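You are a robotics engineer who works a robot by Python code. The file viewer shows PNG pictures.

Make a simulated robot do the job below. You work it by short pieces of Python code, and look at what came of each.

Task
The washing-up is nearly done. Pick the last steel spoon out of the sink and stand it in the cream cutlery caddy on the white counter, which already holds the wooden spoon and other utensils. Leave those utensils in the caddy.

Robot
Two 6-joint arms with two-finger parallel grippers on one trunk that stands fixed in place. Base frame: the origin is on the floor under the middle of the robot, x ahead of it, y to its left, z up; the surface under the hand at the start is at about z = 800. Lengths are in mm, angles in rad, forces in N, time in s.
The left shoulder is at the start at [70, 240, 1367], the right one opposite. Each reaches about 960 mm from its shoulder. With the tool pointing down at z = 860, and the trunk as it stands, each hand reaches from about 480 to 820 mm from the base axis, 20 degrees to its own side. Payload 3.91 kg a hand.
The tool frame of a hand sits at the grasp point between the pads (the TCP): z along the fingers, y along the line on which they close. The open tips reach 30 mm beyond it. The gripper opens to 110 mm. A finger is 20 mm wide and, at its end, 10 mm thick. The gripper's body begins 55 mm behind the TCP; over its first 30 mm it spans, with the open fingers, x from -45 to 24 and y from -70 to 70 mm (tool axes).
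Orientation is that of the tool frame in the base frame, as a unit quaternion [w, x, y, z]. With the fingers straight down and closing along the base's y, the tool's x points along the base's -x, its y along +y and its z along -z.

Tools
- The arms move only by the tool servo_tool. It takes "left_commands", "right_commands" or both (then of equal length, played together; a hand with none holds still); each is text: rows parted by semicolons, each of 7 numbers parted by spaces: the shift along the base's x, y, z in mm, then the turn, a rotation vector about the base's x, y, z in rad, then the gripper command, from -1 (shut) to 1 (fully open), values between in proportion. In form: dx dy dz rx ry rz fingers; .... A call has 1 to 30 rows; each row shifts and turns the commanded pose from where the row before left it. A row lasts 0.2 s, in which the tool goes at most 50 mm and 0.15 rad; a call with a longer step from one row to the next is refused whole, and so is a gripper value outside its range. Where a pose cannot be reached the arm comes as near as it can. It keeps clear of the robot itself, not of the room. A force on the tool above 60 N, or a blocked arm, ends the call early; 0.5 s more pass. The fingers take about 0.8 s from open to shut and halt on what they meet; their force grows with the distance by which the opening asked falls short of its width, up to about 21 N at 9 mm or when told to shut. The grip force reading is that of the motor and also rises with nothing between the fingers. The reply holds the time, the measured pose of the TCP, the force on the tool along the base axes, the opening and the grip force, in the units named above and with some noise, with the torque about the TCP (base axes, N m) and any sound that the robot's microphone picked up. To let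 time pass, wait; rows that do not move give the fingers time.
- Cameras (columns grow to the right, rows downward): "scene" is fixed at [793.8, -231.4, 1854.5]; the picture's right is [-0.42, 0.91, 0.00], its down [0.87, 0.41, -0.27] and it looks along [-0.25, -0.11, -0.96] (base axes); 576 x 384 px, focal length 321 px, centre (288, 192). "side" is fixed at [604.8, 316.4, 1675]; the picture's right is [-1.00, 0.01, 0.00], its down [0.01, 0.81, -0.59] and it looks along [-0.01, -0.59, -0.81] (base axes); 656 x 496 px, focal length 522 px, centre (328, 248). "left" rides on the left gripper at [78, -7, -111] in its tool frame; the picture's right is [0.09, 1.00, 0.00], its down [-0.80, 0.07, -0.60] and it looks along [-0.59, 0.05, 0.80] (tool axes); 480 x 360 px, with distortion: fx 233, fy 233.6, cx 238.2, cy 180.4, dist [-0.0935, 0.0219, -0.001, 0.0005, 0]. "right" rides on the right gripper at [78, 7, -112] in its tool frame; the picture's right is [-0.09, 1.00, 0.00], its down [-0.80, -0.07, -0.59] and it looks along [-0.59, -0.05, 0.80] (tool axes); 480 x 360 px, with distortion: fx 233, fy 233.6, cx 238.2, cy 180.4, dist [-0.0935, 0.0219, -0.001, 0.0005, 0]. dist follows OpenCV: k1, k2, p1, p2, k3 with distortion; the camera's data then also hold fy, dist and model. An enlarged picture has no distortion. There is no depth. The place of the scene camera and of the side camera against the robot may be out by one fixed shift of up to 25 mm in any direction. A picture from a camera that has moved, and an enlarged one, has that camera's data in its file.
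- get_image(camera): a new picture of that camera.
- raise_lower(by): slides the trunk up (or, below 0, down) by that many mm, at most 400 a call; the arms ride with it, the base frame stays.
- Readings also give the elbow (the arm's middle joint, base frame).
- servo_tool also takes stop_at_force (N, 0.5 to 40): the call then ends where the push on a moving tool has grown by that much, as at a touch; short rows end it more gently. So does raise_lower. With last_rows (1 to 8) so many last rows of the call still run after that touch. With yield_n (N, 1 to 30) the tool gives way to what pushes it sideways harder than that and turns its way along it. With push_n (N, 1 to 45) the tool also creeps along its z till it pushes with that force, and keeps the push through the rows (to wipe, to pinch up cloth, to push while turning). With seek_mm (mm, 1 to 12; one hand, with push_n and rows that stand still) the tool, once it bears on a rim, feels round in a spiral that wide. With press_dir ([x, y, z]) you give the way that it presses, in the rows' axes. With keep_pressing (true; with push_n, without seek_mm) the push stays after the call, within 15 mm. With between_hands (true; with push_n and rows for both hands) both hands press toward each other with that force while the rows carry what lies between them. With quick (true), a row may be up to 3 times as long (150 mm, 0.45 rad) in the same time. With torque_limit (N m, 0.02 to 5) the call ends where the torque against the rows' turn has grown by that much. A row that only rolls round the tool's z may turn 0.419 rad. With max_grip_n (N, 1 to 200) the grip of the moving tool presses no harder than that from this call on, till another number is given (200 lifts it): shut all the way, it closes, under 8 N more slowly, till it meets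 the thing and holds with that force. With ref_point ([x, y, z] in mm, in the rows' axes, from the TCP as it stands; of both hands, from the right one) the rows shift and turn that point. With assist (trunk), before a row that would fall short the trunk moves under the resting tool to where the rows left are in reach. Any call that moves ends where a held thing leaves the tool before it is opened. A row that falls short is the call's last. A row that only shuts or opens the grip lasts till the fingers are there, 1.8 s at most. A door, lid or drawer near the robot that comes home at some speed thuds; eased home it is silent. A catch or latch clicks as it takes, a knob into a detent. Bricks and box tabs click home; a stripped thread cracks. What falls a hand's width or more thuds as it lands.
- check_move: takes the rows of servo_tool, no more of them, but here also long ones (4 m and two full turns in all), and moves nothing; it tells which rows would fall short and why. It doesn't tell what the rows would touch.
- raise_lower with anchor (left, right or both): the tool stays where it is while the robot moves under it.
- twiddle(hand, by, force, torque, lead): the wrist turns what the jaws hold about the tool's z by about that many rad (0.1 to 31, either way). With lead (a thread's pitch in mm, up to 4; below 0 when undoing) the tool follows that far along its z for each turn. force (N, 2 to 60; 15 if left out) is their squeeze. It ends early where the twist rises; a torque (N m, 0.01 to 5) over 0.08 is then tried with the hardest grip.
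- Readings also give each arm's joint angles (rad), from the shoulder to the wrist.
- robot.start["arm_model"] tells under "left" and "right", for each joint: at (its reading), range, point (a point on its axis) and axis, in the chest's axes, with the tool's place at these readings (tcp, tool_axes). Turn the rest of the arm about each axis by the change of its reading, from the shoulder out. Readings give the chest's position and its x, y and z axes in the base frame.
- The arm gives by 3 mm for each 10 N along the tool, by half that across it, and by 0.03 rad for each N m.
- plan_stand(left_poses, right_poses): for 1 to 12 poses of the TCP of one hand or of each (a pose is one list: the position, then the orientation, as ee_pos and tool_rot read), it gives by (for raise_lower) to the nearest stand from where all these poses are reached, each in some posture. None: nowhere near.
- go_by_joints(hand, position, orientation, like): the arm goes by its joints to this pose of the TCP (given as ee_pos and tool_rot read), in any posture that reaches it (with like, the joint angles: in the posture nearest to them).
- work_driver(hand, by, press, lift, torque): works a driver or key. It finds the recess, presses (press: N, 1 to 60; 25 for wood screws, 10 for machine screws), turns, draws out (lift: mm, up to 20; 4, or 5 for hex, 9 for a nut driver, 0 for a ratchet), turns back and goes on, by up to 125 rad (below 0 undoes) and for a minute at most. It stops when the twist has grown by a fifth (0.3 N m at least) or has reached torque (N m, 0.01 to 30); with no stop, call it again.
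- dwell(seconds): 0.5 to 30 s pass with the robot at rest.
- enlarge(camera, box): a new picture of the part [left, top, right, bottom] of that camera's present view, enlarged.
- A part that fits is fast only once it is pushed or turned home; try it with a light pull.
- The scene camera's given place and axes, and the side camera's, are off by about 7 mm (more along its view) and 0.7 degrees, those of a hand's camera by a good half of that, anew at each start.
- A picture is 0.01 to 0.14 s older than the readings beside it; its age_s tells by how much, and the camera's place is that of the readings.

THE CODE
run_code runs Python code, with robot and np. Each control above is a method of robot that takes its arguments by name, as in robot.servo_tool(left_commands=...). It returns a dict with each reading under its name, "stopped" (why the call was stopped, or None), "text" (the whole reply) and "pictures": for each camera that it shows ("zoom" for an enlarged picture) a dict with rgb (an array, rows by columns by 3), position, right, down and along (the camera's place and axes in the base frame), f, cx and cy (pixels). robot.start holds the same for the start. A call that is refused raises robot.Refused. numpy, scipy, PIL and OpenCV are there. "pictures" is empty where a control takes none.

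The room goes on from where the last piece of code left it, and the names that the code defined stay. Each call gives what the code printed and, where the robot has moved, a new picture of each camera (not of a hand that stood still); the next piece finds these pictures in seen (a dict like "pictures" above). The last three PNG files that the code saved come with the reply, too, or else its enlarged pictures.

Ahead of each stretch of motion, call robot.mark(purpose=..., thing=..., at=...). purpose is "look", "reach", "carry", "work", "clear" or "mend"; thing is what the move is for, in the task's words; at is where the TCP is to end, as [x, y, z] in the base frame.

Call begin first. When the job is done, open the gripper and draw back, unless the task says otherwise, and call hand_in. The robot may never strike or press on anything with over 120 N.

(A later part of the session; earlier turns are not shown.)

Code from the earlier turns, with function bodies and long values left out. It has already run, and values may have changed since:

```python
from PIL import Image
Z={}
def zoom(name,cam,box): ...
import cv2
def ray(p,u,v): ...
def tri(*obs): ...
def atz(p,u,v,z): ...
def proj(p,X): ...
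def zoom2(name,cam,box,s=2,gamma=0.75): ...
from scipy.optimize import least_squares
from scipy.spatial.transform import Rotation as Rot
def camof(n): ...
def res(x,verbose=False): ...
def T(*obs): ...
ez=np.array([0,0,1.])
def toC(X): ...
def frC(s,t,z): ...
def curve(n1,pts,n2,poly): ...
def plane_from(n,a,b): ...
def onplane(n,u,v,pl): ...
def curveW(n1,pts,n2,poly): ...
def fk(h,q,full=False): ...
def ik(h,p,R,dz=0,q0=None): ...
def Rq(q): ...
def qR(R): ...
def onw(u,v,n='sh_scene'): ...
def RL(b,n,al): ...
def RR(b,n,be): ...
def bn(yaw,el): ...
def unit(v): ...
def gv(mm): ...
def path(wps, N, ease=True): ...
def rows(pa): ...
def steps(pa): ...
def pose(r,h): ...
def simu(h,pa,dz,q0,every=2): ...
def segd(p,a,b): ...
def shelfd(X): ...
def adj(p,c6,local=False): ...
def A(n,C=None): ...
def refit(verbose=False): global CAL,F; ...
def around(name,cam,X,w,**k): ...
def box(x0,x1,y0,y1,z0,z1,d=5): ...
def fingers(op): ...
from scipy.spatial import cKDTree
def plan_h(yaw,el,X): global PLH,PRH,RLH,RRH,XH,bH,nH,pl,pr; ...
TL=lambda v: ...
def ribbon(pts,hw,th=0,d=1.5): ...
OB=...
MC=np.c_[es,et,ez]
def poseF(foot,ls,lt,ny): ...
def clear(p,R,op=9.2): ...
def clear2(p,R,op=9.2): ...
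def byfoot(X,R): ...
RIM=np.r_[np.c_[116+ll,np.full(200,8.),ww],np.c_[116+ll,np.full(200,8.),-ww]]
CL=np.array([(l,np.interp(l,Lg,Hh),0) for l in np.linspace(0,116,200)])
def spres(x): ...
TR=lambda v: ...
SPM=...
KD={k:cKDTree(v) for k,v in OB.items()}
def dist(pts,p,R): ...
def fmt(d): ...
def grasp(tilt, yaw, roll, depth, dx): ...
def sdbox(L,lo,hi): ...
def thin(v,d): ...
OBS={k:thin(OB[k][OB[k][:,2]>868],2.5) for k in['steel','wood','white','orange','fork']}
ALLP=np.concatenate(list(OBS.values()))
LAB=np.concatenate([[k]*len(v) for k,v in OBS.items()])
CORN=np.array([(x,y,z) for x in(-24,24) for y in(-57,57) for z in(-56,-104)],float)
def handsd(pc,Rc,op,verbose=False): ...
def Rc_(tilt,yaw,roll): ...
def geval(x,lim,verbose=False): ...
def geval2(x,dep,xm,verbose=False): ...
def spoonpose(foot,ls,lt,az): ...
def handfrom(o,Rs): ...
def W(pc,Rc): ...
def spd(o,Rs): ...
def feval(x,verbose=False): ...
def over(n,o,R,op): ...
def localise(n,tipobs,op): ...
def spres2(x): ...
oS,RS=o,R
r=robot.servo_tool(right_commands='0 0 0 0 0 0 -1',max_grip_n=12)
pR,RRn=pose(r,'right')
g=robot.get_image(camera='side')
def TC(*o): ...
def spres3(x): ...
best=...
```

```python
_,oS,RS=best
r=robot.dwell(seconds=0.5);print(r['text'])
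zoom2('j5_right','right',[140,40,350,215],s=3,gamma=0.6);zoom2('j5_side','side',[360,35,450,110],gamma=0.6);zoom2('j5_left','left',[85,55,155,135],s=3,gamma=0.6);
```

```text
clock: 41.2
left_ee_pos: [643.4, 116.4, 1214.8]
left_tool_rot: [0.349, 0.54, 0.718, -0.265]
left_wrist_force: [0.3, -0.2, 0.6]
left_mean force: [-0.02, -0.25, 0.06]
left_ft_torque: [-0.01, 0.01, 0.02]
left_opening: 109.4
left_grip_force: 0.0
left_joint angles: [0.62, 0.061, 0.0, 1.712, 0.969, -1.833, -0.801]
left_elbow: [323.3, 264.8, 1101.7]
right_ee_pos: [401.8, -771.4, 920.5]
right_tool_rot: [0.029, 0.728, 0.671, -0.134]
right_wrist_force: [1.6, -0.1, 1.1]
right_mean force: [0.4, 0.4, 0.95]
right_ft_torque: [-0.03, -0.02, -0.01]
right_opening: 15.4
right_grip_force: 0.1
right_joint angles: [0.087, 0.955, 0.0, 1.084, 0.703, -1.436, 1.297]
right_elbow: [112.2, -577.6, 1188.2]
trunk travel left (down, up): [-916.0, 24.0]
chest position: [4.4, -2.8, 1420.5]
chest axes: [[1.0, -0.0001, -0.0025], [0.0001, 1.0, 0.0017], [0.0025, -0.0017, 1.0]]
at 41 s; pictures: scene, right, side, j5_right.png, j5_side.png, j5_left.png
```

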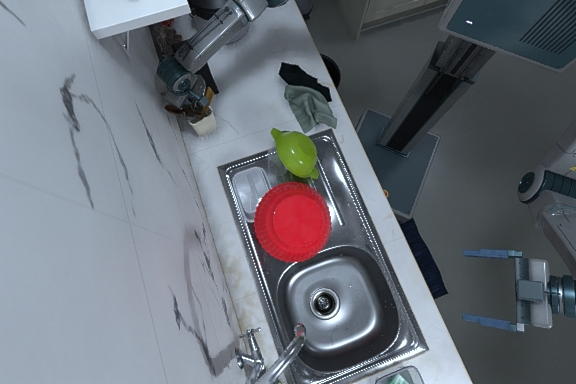

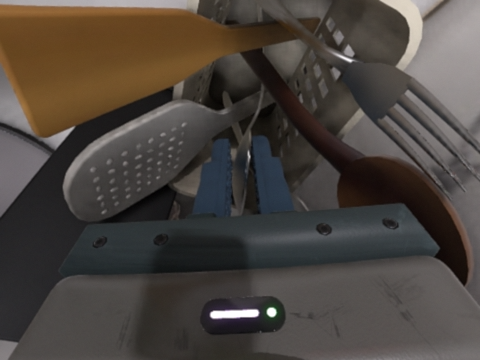

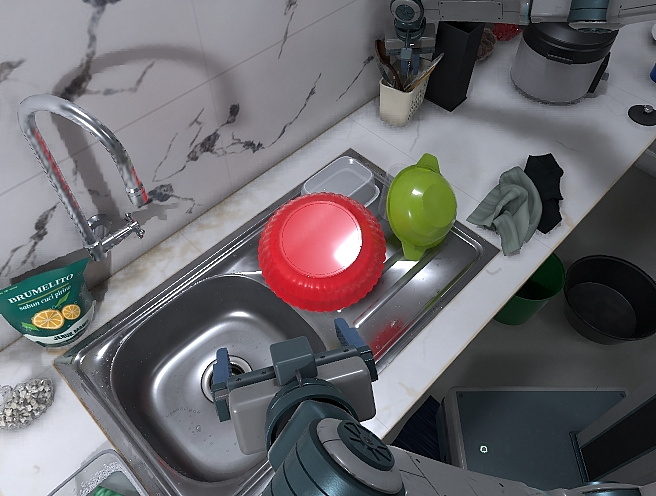

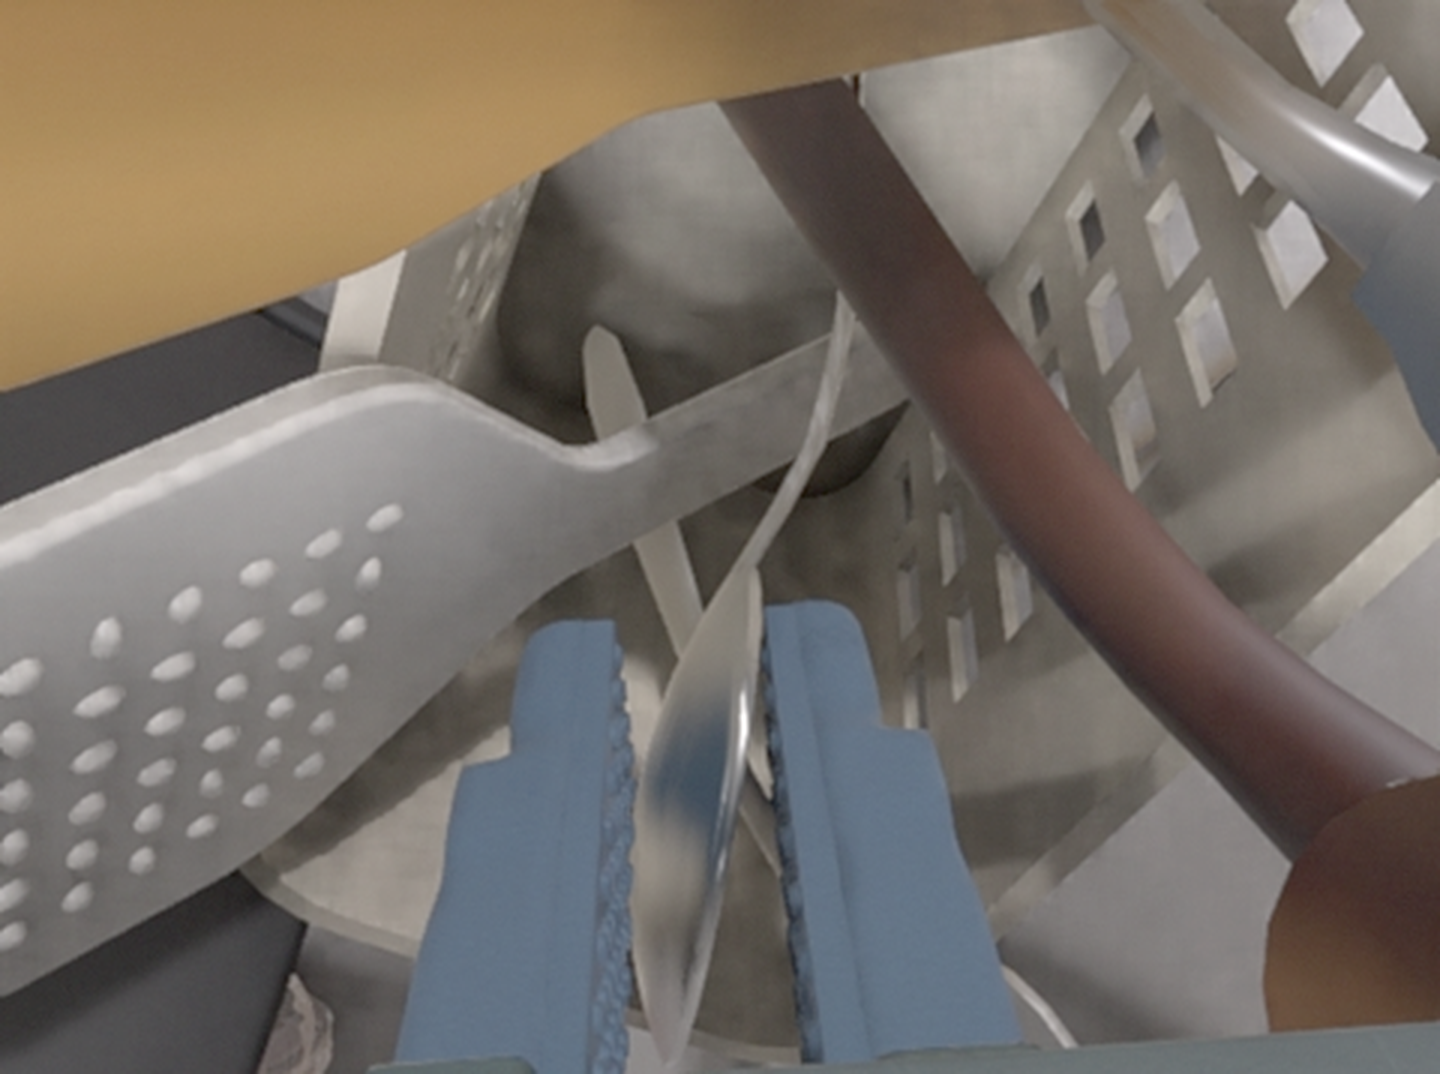

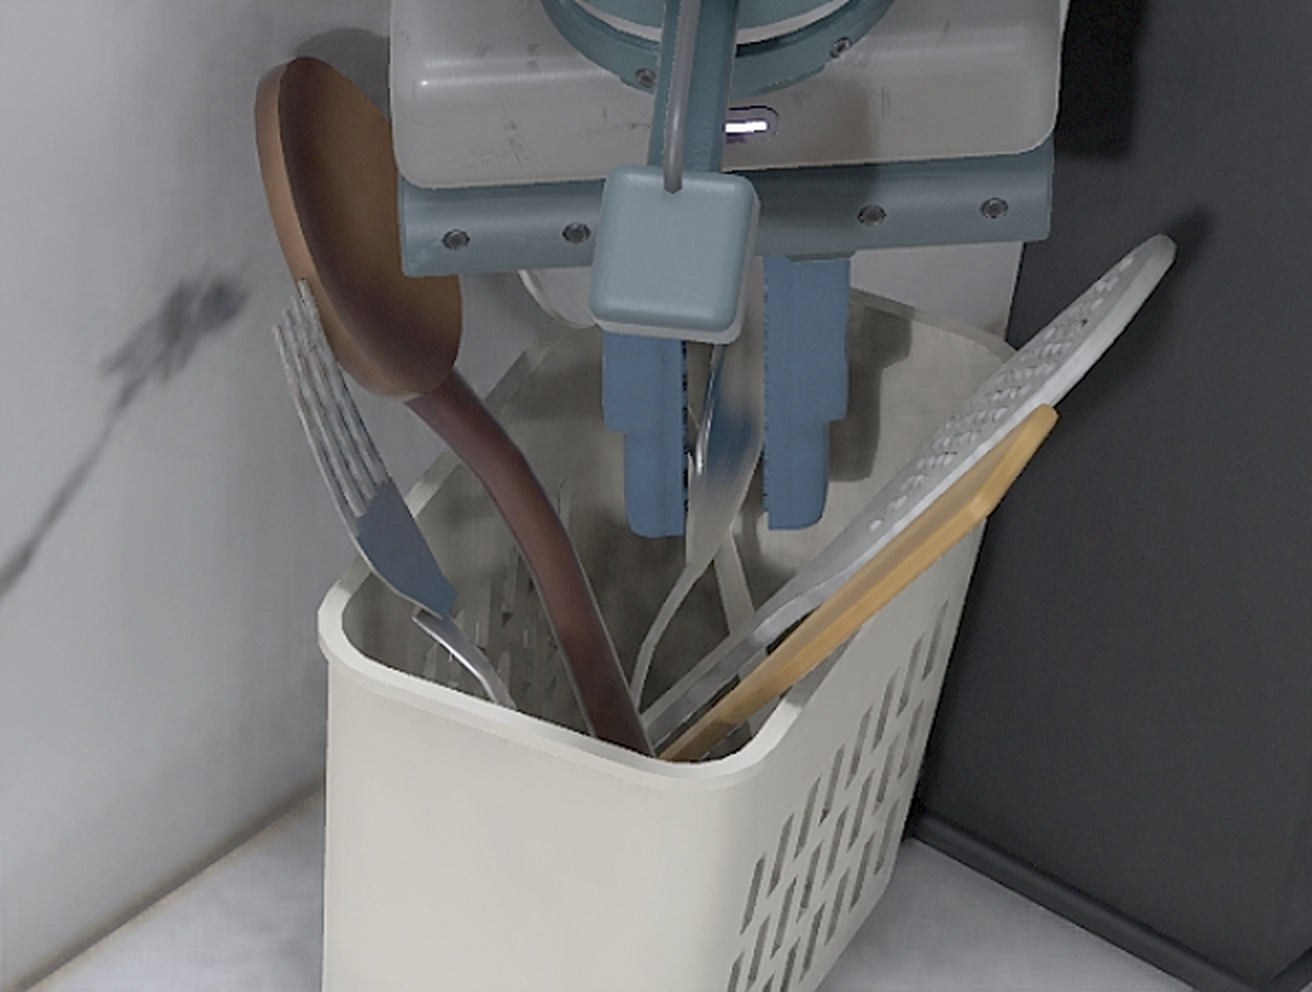

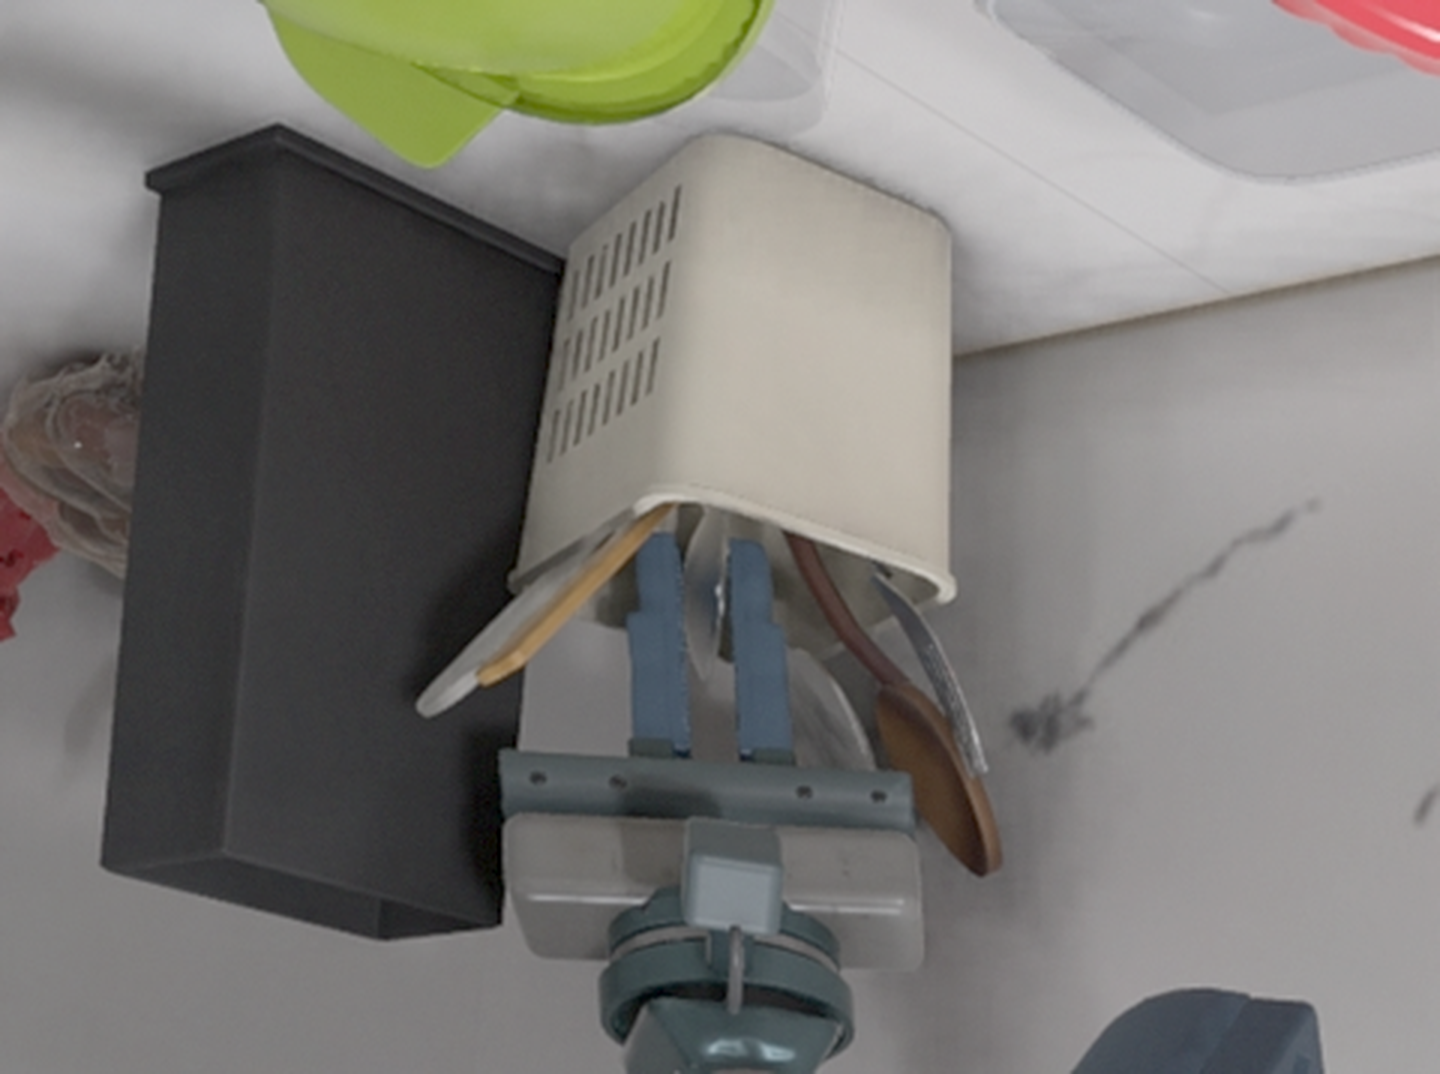

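```python
pR,RRn=pose(r,'right')
zoom2('j6_right','right',[60,0,420,250],s=3,gamma=0.6);zoom2('j6_side','side',[345,28,475,132],gamma=0.6);zoom2('j6_scene','scene',[146,72,246,139],gamma=0.6);
```

```text
at 41 s; pictures: j6_right.png, j6_side.png, j6_scene.png
```

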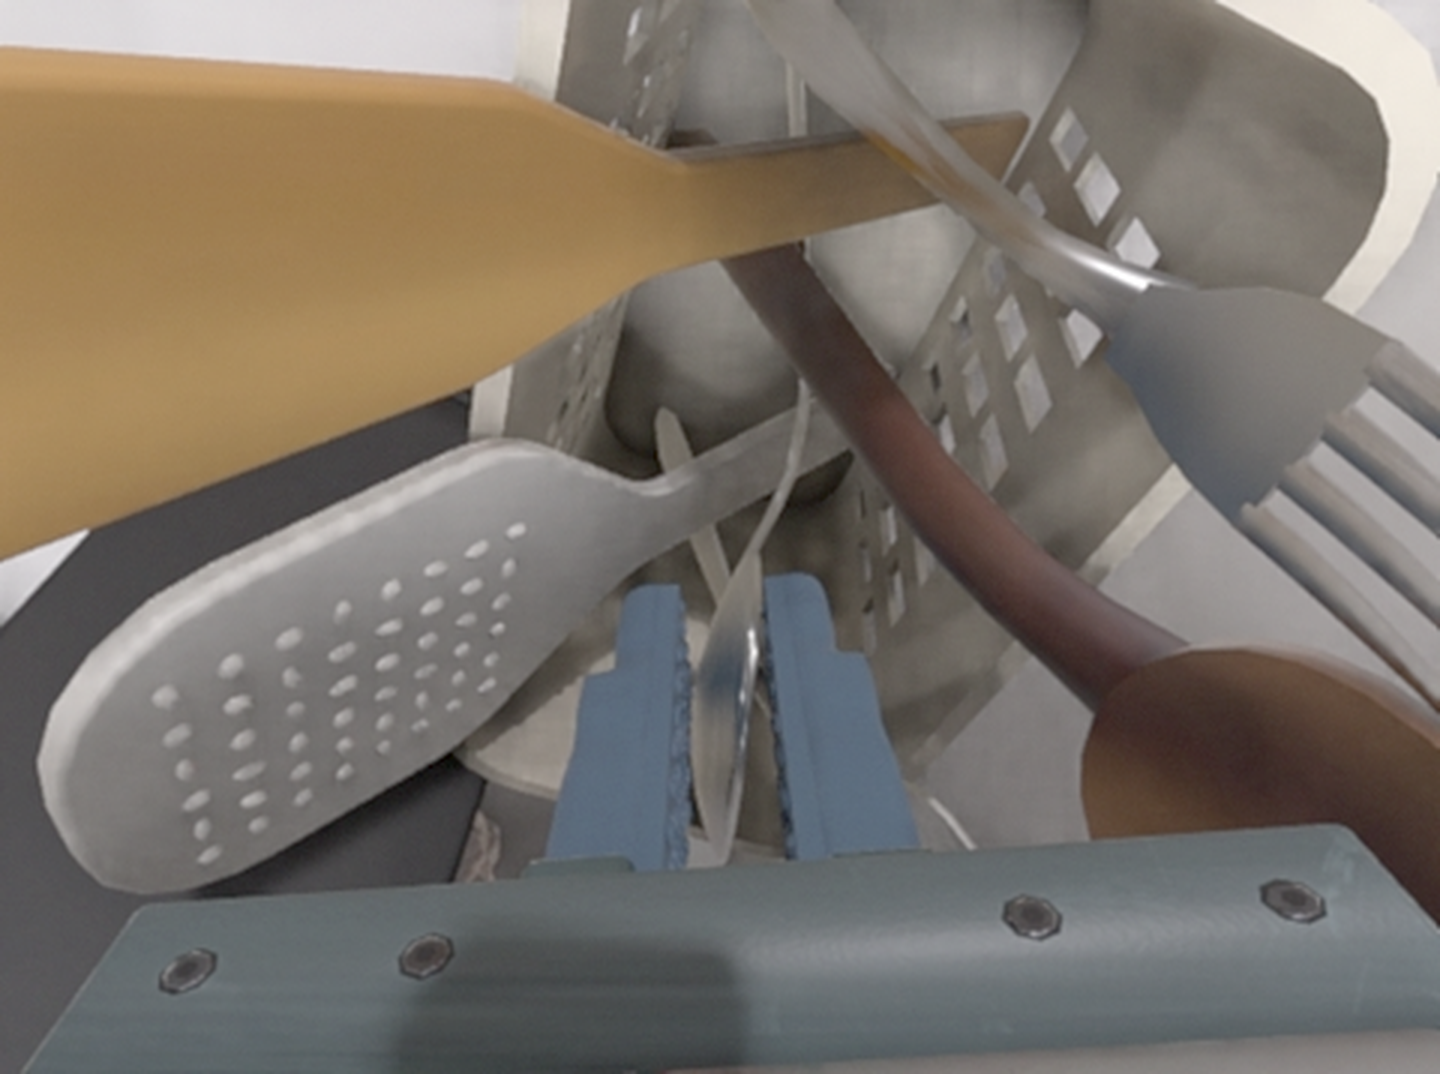

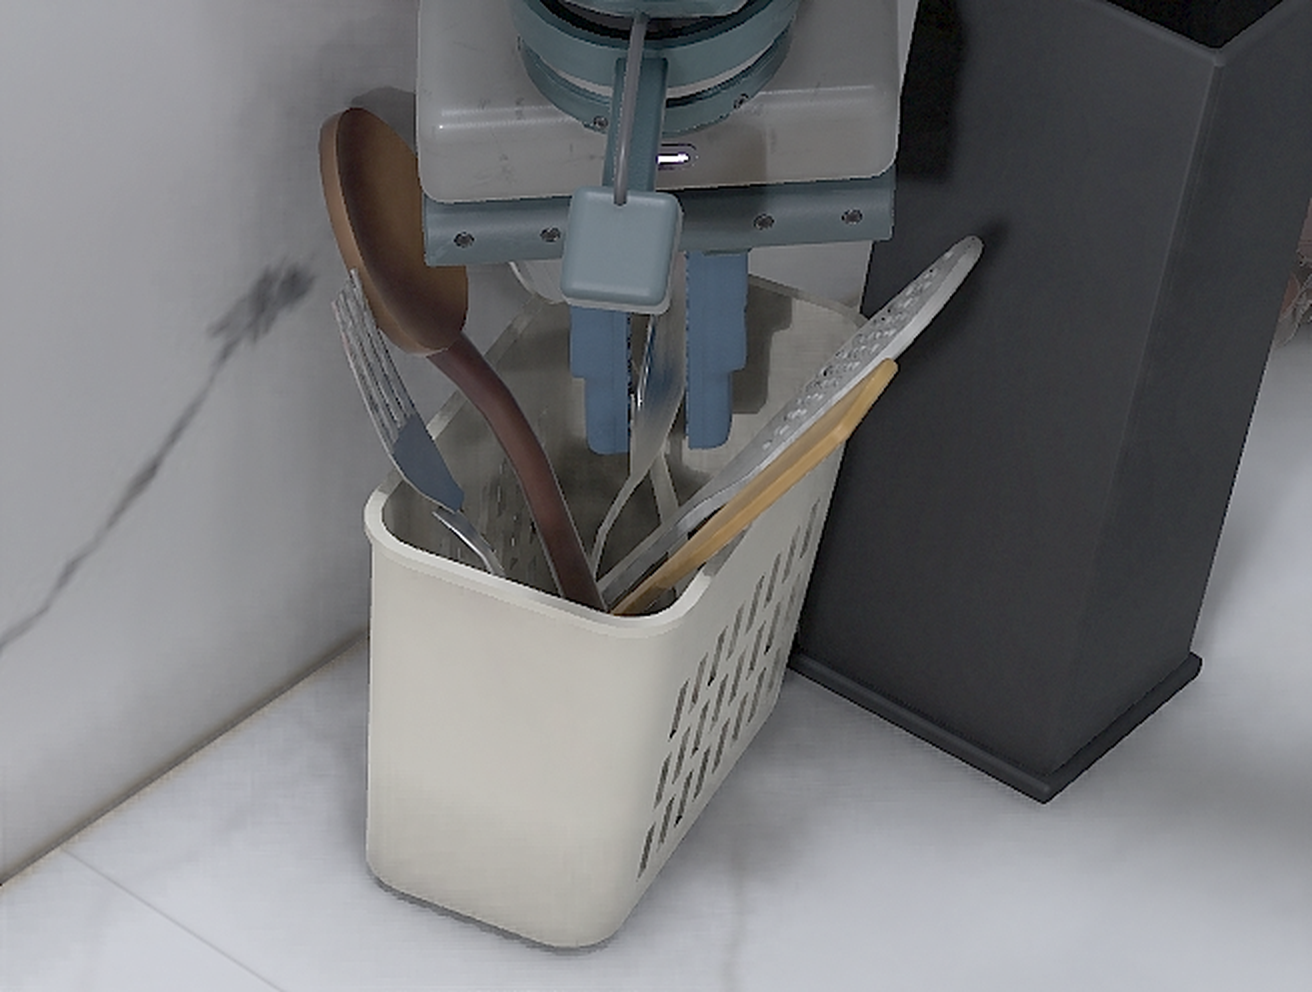

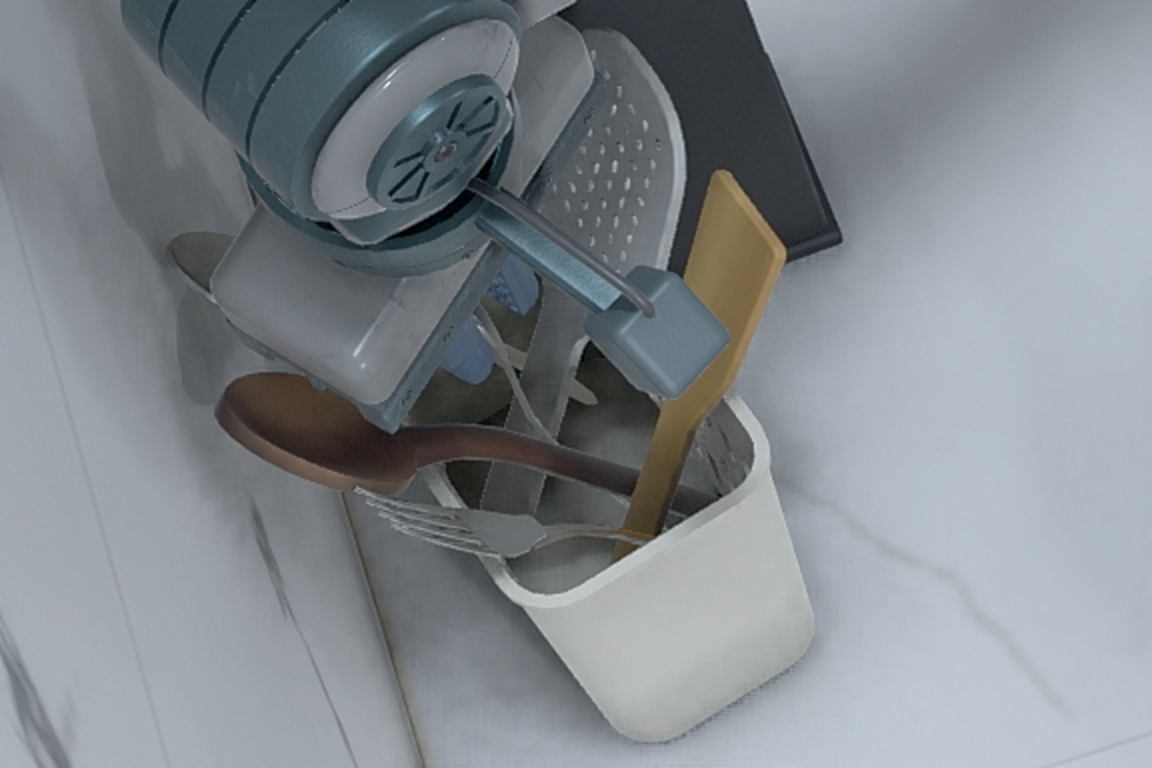

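```python
def rrect(Pn,hs=71,ht=40,rad=11):
    q=np.abs(Pn)-[hs-rad,ht-rad];return np.linalg.norm(np.maximum(q,0),axis=1)+np.minimum(q.max(1),0)-rad
def fitcaddy(ob):
    Q=np.array([toC(atz(A(n),u,v,910))[:2] for n,uv in ob.items() for u,v in uv])
    def f(x):
        c,s_=np.cos(x[2]),np.sin(x[2]);return rrect((Q-x[:2])@np.array([[c,-s_],[s_,c]]))
    s=least_squares(f,[-5,0,-0.1]);print('caddy',s.x[:2],np.degrees(s.x[2]).round(1),s.fun);return s.x
cad0=fitcaddy({'c_scene':[(305,208),(400,163),(505,122),(545,120),(700,440),(718,490),(700,528),(600,572),(495,613),(455,605),(385,460),(330,330)],'c_side':[(303,490),(320,520),(420,572),(530,621),(590,610),(700,520)]})
cad1=fitcaddy({'j6_scene':[(727,402),(752,445),(738,486),(660,538),(565,593),(525,589),(505,562),(445,475)],'j6_side':[(383,512),(400,542),(500,579),(620,615),(672,603),(850,322),(770,288),(525,325),(450,415)]})
print('knife',toC(atz(A('j6_side'),1043,803,798)),toC(atz(A('j6_side'),792,665,798)),toC(atz(A('j6_scene'),843,242,798)))
print('wneck',TC(('j6_scene',412,447),('j6_side',445,347),('j6_right',1135,675),('j5_left',893,685)),'wtip',TC(('j6_scene',217,410),('j6_side',352,110),('j5_left',982,874)))
print('wood');curve('j6_scene',[(412,447),(470,441),(530,452),(590,469),(635,483)],'j6_right',[(1135,675),(1030,590),(940,495),(850,375),(765,255),(690,140)])
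print('white tip',TC(('j6_scene',603,30),('j6_side',975,238),('j5_left',424,712)))
print('orange',TC(('j6_scene',722,170),('j6_side',892,361),('j5_left',484,683)),TC(('j6_scene',786,250),('j6_side',842,433),('j5_left',517,668)))
print('white shoulder',TC(('j6_scene',578,345),('j6_right',660,485)))
print('white handle +s edge');curve('j6_scene',[(578,345),(563,420),(543,505)],'j6_right',[(660,485),(797,405),(880,362),(920,340)])
print('white handle -s edge');curve('j6_scene',[(543,300),(515,400),(488,490)],'j6_right',[(600,595),(680,542),(770,495),(850,450),(900,420)])
print('steel foot',TC(('j6_scene',596,402),('j6_right',665,409)),'tip',TC(('j6_scene',168,245),('j5_left',872,770)),toC(atz(A('j6_scene'),168,245,960)))
print('steel handle');curve('j6_scene',[(515,357)],'j6_right',[(665,409),(700,540),(730,610)])
print('fork',TC(('j6_scene',541,535),('j6_side',445,513),('j6_right',1130,305)),TC(('j6_scene',357,490),('j6_side',354,271)))
print('wood foot',toC(atz(A('j6_right'),690,133,806)),'orange foot',toC(atz(A('j6_right'),1015,150,806)))
localise('j5_right',[(-1,(612,619)),(1,(765,606))],15.4);localise('j5_side',[(-1,(767,529)),(1,(686,535))],15.4);localise('j5_left',[(-1,(676,534)),(1,(729,540))],15.4)
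obs={'j5_rightL':[(760,580),(757,650),(748,730),(728,840),(705,960),(680,1055)],'j5_sideL':[(686,560),(690,490),(700,430),(714,350)],'j5_leftL':[(706,678),(718,630),(724,580),(728,520)],'j6_scene':[(482,310),(497,335)]}
cl_obs={'j5_rightL':[(785,500),(820,420),(843,310),(857,90)],'j5_sideL':[(668,605),(645,655),(636,700)],'j6_scene':[(517,385),(530,412),(555,441)],'j6_right':[(797,120),(793,70)]}
pts_obs=[((116,8,0),[('j5_rightL',748,562),('j5_sideL',695,568),('j6_scene',504,358)]),((177,8,0),[('j5_rightL',675,1065),('j5_leftL',706,678)])]
def spres3(x):
    f=toC(x[:3]);return np.r_[spres(x),min(0,f[2]-804)/1.0]
b0=RS[:,0];n0=unit(RRn[:,1]-b0*(b0@RRn[:,1]));R0_=np.c_[b0,n0,np.cross(b0,n0)];o0=oS+RS@[143,8,0]-R0_@[143,8,0]
s=least_squares(spres3,np.r_[o0,Rot.from_matrix(R0_).as_rotvec()],x_scale=[1,1,1,.01,.01,.01],diff_step=1e-4)
R=Rot.from_rotvec(s.x[3:]).as_matrix();o=s.x[:3]
print(round(s.cost,1),'foot',toC(o),(MC.T@R).T.round(2).tolist(),'edges',toC(o+R@[143,8,19.7]),toC(o+R@[143,8,-19.7]),'tip',toC(o+R@[177,8,0]),np.degrees(np.arccos(R[2,0])))
print('  tool: b,n,w',(RRn.T@R).T.round(2).tolist(),'ctr',RRn.T@(o+R@[145,4,0]-pR),'edges',RRn.T@(o+R@[143,8,19.7]-pR),RRn.T@(o+R@[143,8,-19.7]-pR),'neck',RRn.T@(o+R@[116,8,0]-pR))
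oS,RS=o,R
print('tool in C',toC(pR),(MC.T@RRn).T.round(2).tolist());print('body corners',[toC(pR+RRn@c) for c in CORN])
```

```text
caddy [0.8 0.2] -0.5 [-1.9 -0.7 -1.  -0.9  0.1 -0.8 -0.1  0.6 -0.1 -1.4 -0.2 -0.3 -1.  -0.8
 -0.3 -2.1 -1.3 -0.6]
caddy [-9.3 -2.2] -11.4 [-0.5 -1.8 -0.   0.8 -0.4 -1.2 -1.5 -2.  -1.1 -0.6  0.5 -1.1 -2.  -2.4
  0.3 -0.1  0.8]
knife [ -84.1 -103.7  798. ] [-88.3 -19.6 798. ] [ -83.3 -104.5  798. ]
wneck (array([ 18. ,  36.2, 929.2]), array([1.6, 0.7, 0.1, 1.2])) wtip (array([ 17.1,  73.5, 978. ]), array([0.6, 1.5, 1. ]))
wood
   (412, 447) (1135, 675) [ 18.5  34.8 930.9] [0.3 0.3]
   (470, 441) (1021, 580) [ 16.5  20.3 921. ] [0. 0.]
   (530, 452) (908, 452) [ 11.6   7.6 897.7] [0. 0.]
   (590, 469) (824, 338) [  8.1  -5.  872.9] [0.1 0.1]
   (635, 483) (772, 264) [  5.6 -14.6 853.4] [0. 0.]
white tip (array([-61.8, -60.5, 961.5]), array([0.4, 0.3, 0.6]))
orange (array([ -3. , -74.2, 964.7]), array([1. , 0.3, 1.2])) (array([ 29.3, -81.5, 966.6]), array([0.8, 0.6, 0.8]))
white shoulder (array([-22.6, -16.6, 885.5]), array([1., 1.]))
white handle +s edge
   (578, 345) (660, 485) [-22.6 -16.6 885.5] [1. 1.]
   (563, 420) (748, 434) [-21.3  -2.4 857.1] [0. 0.]
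   (543, 505) (846, 380) [-13.8  14.9 830.8] [0. 0.]
white handle -s edge
   (543, 300) (629, 576) [-42.8 -12.4 884.9] [0. 0.]
   (515, 400) (754, 503) [-38.    8.9 851. ] [0.1 0.1]
   (488, 490) (848, 451) [-32.7  29.4 820.1] [0. 0.]
steel foot (array([-52.6, -11.8, 812.1]), array([0.2, 0.2])) tip (array([-65.3,  79.6, 933.5]), array([5.3, 5.3])) [-49.3  72.  960. ]
steel handle
   (515, 357) (697, 530) [-57.3   4.3 842.9] [0.1 0.1]
fork (array([ 42.7,  14. , 904.7]), array([0.6, 1.6, 1. ])) (array([ 42.2,  50.1, 957.5]), array([0., 0.]))
wood foot [ -0.1 -34.2 806. ] orange foot [ 31.1  21.8 806. ]
j5_right shift [-0.4 -0.3  0.4]
j5_side shift [ 0.6 -0.9  1. ]
j5_left shift [-0.3 -0.5  1.7]
25.5 foot [ 53.1 -43.9 814.8] [[-0.71, 0.35, 0.61], [0.41, 0.91, -0.05], [0.57, -0.21, 0.79]] edges [-33.8  10.  917. ] [-56.4  18.4 885.8] tip [-69.3  26.2 922.1] 52.52961574312463
  tool: b,n,w [[-0.9, -0.2, -0.38], [-0.2, 0.98, -0.04], [0.38, 0.04, -0.92]] ctr [-10.4  -2.8  21.3] edges [-1.8  2.3  3.8] [-17.    0.7  40.1] neck [14.9  6.8 32.3]
tool in C [-32.7   6.9 920.5] [[0.78, -0.58, -0.23], [0.56, 0.81, -0.14], [-0.27, 0.02, -0.96]]
body corners [array([-68.4, -26.9, 987.9]), array([ -55.5,  -28.1, 1034.1]), array([ -4.1,  65.9, 972.2]), array([   8.9,   64.7, 1018.4]), array([-31. , -54.8, 976.6]), array([ -18. ,  -56. , 1022.8]), array([ 33.4,  38. , 960.9]), array([  46.3,   36.8, 1007.1])]
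at 41 s; pictures: none, as the robot has not moved
```

```python
def ribbon2(pts,hw,ang,th=0,d=1.5):
    u=np.array([np.cos(ang),np.sin(ang),0]);v=np.array([-u[1],u[0],0])
    pts=np.array(pts,float);L=np.r_[0,np.cumsum(np.linalg.norm(np.diff(pts,axis=0),axis=1))];o=[]
    for l in np.arange(0,L[-1],d):
        c=np.array([np.interp(l,L,pts[:,i]) for i in range(3)]);w=np.interp(l,L,hw)
        for s in np.linspace(-w,w,int(2*w/d)+2):
            for k in([-th,th] if th else [0]): o.append(c+s*u+k*v)
    return np.array(o)
OB0={k:v.copy() for k,v in OB.items()}
def mv(X,c):
    a=c[2]-cad0[2];Rz=Rot.from_rotvec([0,0,a]).as_matrix();return (X-[cad0[0],cad0[1],0])@Rz.T+[c[0],c[1],0]
def rebuild():
    global KD,OBS,ALLP,LAB
    KD={k:cKDTree(v) for k,v in OB.items()}
    OBS={k:thin(OB[k][OB[k][:,2]>868],2.5) for k in['steel','wood','white','orange','fork']}
    OBS['caddy']=thin(OB['caddy'][OB['caddy'][:,2]>886],2.5)
    kk=OB['knife'];k0=OB0['knife'];OBS['knife']=kk[(k0[:,2]>940)&((k0[:,0]>-80)|(k0[:,1]>-25))&(k0[:,0]>-115)]
    ALLP=np.concatenate(list(OBS.values()));LAB=np.concatenate([[k]*len(v) for k,v in OBS.items()])
a1=cad1[2]-cad0[2]
for k in['caddy','orange','fork']: OB[k]=mv(OB0[k],cad1)
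OB['white']=mv(OB0['white']+[-1,0,0],cad1)
OB['wood']=ribbon2([(0,-34,804),(5.6,-14.6,851),(8.1,-5,871),(11.6,7.6,896),(16,20.3,918),(18,36,929),(18,42,937),(17.6,55,954),(17.2,68,971),(17,73.5,978)],[7,7,6.5,5.5,5,6,16,20,15,3],a1,2.5)
b2=unit(np.array([-49,71,962.])-[-56,-12,805]);n2=unit(ez-b2*b2[2]);OB['steel']=SPM@np.c_[b2,n2,np.cross(b2,n2)].T+[-56,-10,803]
OB['knife']=(OB0['knife']-[-83,-108,0])@Rot.from_rotvec([0,0,np.radians(3.5)]).as_matrix().T+[-84,-104,0]
rebuild()
for n in['j6_scene','j6_side','j6_right']:
    im=Z[n]['rgb'].copy()
    for k in ['steel','wood','white','orange','fork']:
        for x in OB[k][::9]: cv2.circle(im,tuple(int(a) for a in proj(A(n),frC(*x))),1,(0,255,255) if k!='steel' else (255,255,0),-1)
    for x in np.r_[RIM[::8],CL[::8]]: cv2.circle(im,tuple(int(a) for a in proj(A(n),oS+RS@x)),2,(255,0,0),-1)
    Image.fromarray(im).save('ov_'+n+'.png')
print('now',handsd(toC(pR),MC.T@RRn,17,True))
ctr=toC(oS+RS@[143,4,0])
for tilt,yaw,roll in [(14,24,-3),(14,26,0),(10,25,0),(14,25,3),(18,25,2)]:
    Rc=Rc_(tilt,yaw,roll);pc=ctr-Rc@np.array([-3.5,0,22]);print(tilt,yaw,roll,(Rc.T@MC.T@RS[:,0]).round(2).tolist(),pc-toC(pR),handsd(pc,Rc,18,True))
```

```text
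now F white:1.4 steel:7.7 caddy:10.8 | B wood:4.7 white:13.4 knife:13.4
14 24 -3 [-0.92, 0.0, -0.4] [-5.7  1.   1.6] F steel:0.9 white:2.9 caddy:12.7 | B white:10.9 wood:11.0 knife:11.9
14 26 0 [-0.92, 0.01, -0.4] [-6.2 -0.2  1.6] F steel:1.6 white:3.2 caddy:13.1 | B white:5.5 knife:8.6 wall:16.6
10 25 0 [-0.89, 0.02, -0.46] [-7.5  0.5  2.2] F steel:1.5 white:2.9 caddy:13.2 | B knife:4.3 white:8.4 wall:13.4
14 25 3 [-0.92, 0.05, -0.4] [-6.6 -1.1  1.6] F steel:1.3 white:3.2 caddy:13.0 | B white:1.9 knife:7.5 wall:19.9
18 25 2 [-0.94, 0.04, -0.33] [-5.2 -1.3  0.9] F steel:0.9 white:3.4 caddy:13.0 | B white:0.7 knife:12.8 wood:19.2
at 41 s; pictures: ov_j6_scene.png, ov_j6_side.png, ov_j6_right.png
```

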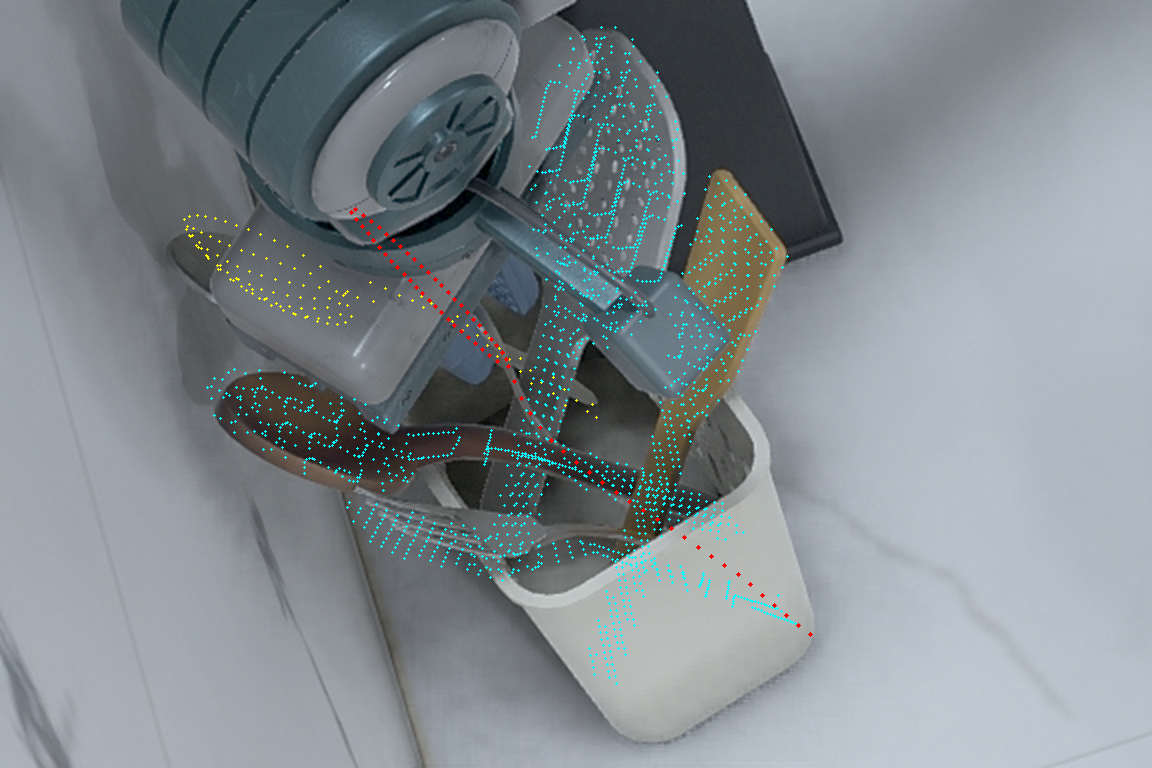

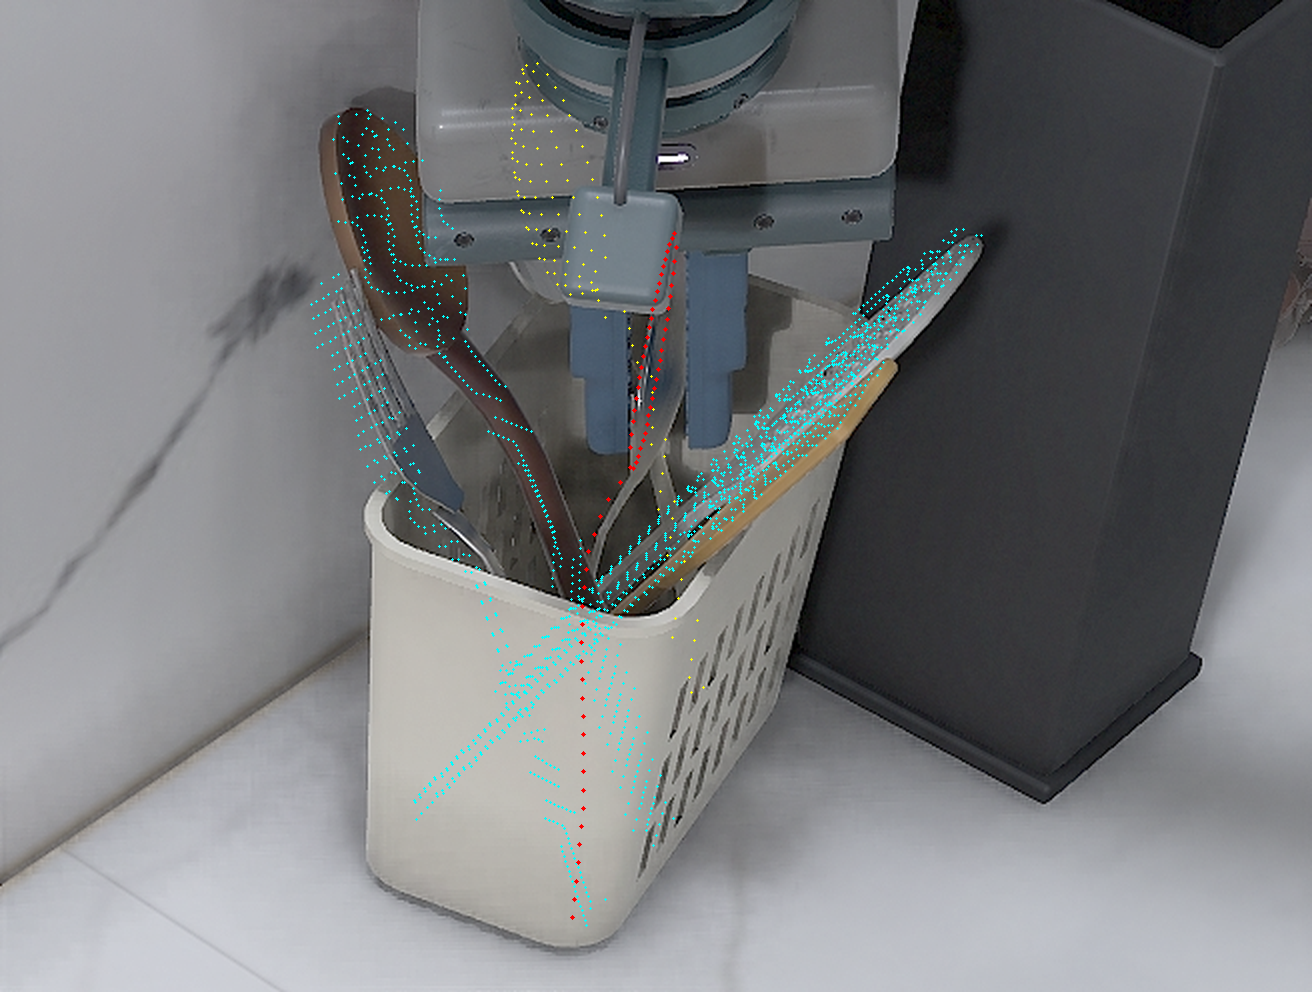

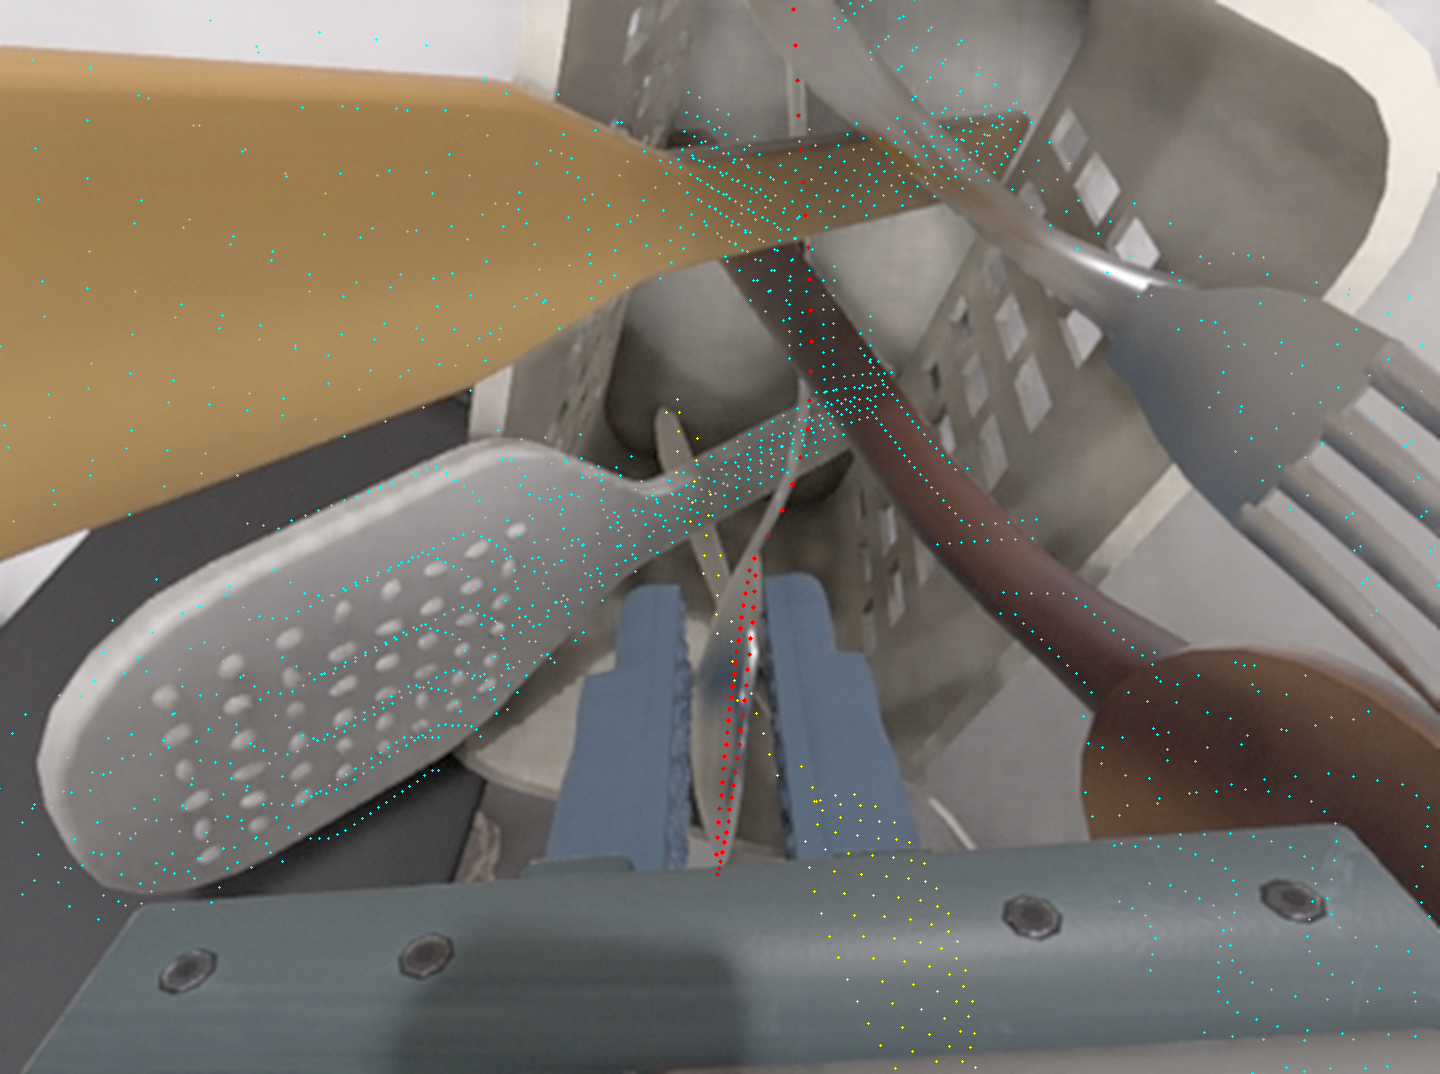

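```python
Rc=Rc_(14,24.5,-3);pc=ctr-Rc@np.array([-4,0,22]);tg,Rt=W(pc,Rc)
pr=path([(pR,RRn,19),(tg,Rt,19)],3,ease=False)
robot.mark(purpose='mend',thing='steel spoon, slid too flat in the caddy',at=[float(x) for x in tg.round(1)])
r=robot.servo_tool(right_commands=rows(pr),max_grip_n=2);print(r['stopped']);print(r['text'])
pR,RRn=pose(r,'right');print('err',Rt.T@(pR-tg),np.degrees(Rot.from_matrix(Rt.T@RRn).as_rotvec()))
zoom2('k1_left','left',[95,70,150,125],s=3,gamma=0.6)
zoom2('k1_right','right',[140,40,350,215],s=3,gamma=0.6);zoom2('k1_side','side',[360,35,450,110],gamma=0.6);zoom2('k1_scene','scene',[146,72,246,139],gamma=0.6);
```

```text
None
clock: 42.7
left_ee_pos: [643.7, 116.8, 1214.6]
left_tool_rot: [0.349, 0.54, 0.718, -0.265]
left_wrist_force: [0.0, 0.5, -0.6]
left_ft_torque: [0.02, 0.01, -0.01]
left_opening: 109.4
left_grip_force: 0.0
left_joint angles: [0.62, 0.061, 0.0, 1.71, 0.969, -1.833, -0.801]
left_elbow: [323.3, 264.8, 1101.7]
right_ee_pos: [398.0, -774.3, 923.3]
right_tool_rot: [0.053, 0.791, 0.599, -0.113]
right_wrist_force: [-0.2, -0.6, 0.0]
right_ft_torque: [0.02, -0.01, -0.02]
right_opening: 19.3
right_grip_force: 0.0
right_joint angles: [0.045, 0.983, 0.0, 1.101, 0.761, -1.384, 1.501]
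right_elbow: [100.9, -580.7, 1196.1]
right joints allow a turn about the tool's z of: [1.396, -4.363]
trunk travel left (down, up): [-916.0, 24.0]
chest position: [4.6, -2.7, 1420.5]
chest axes: [[1.0, 0.0, -0.0027], [0.0, 1.0, 0.0017], [0.0027, -0.0017, 1.0]]
err [ 0.9 -1.4 -1.5] [ 0.  -0.   0.2]
at 43 s; pictures: scene, right, side, k1_right.png, k1_side.png, k1_scene.png
```

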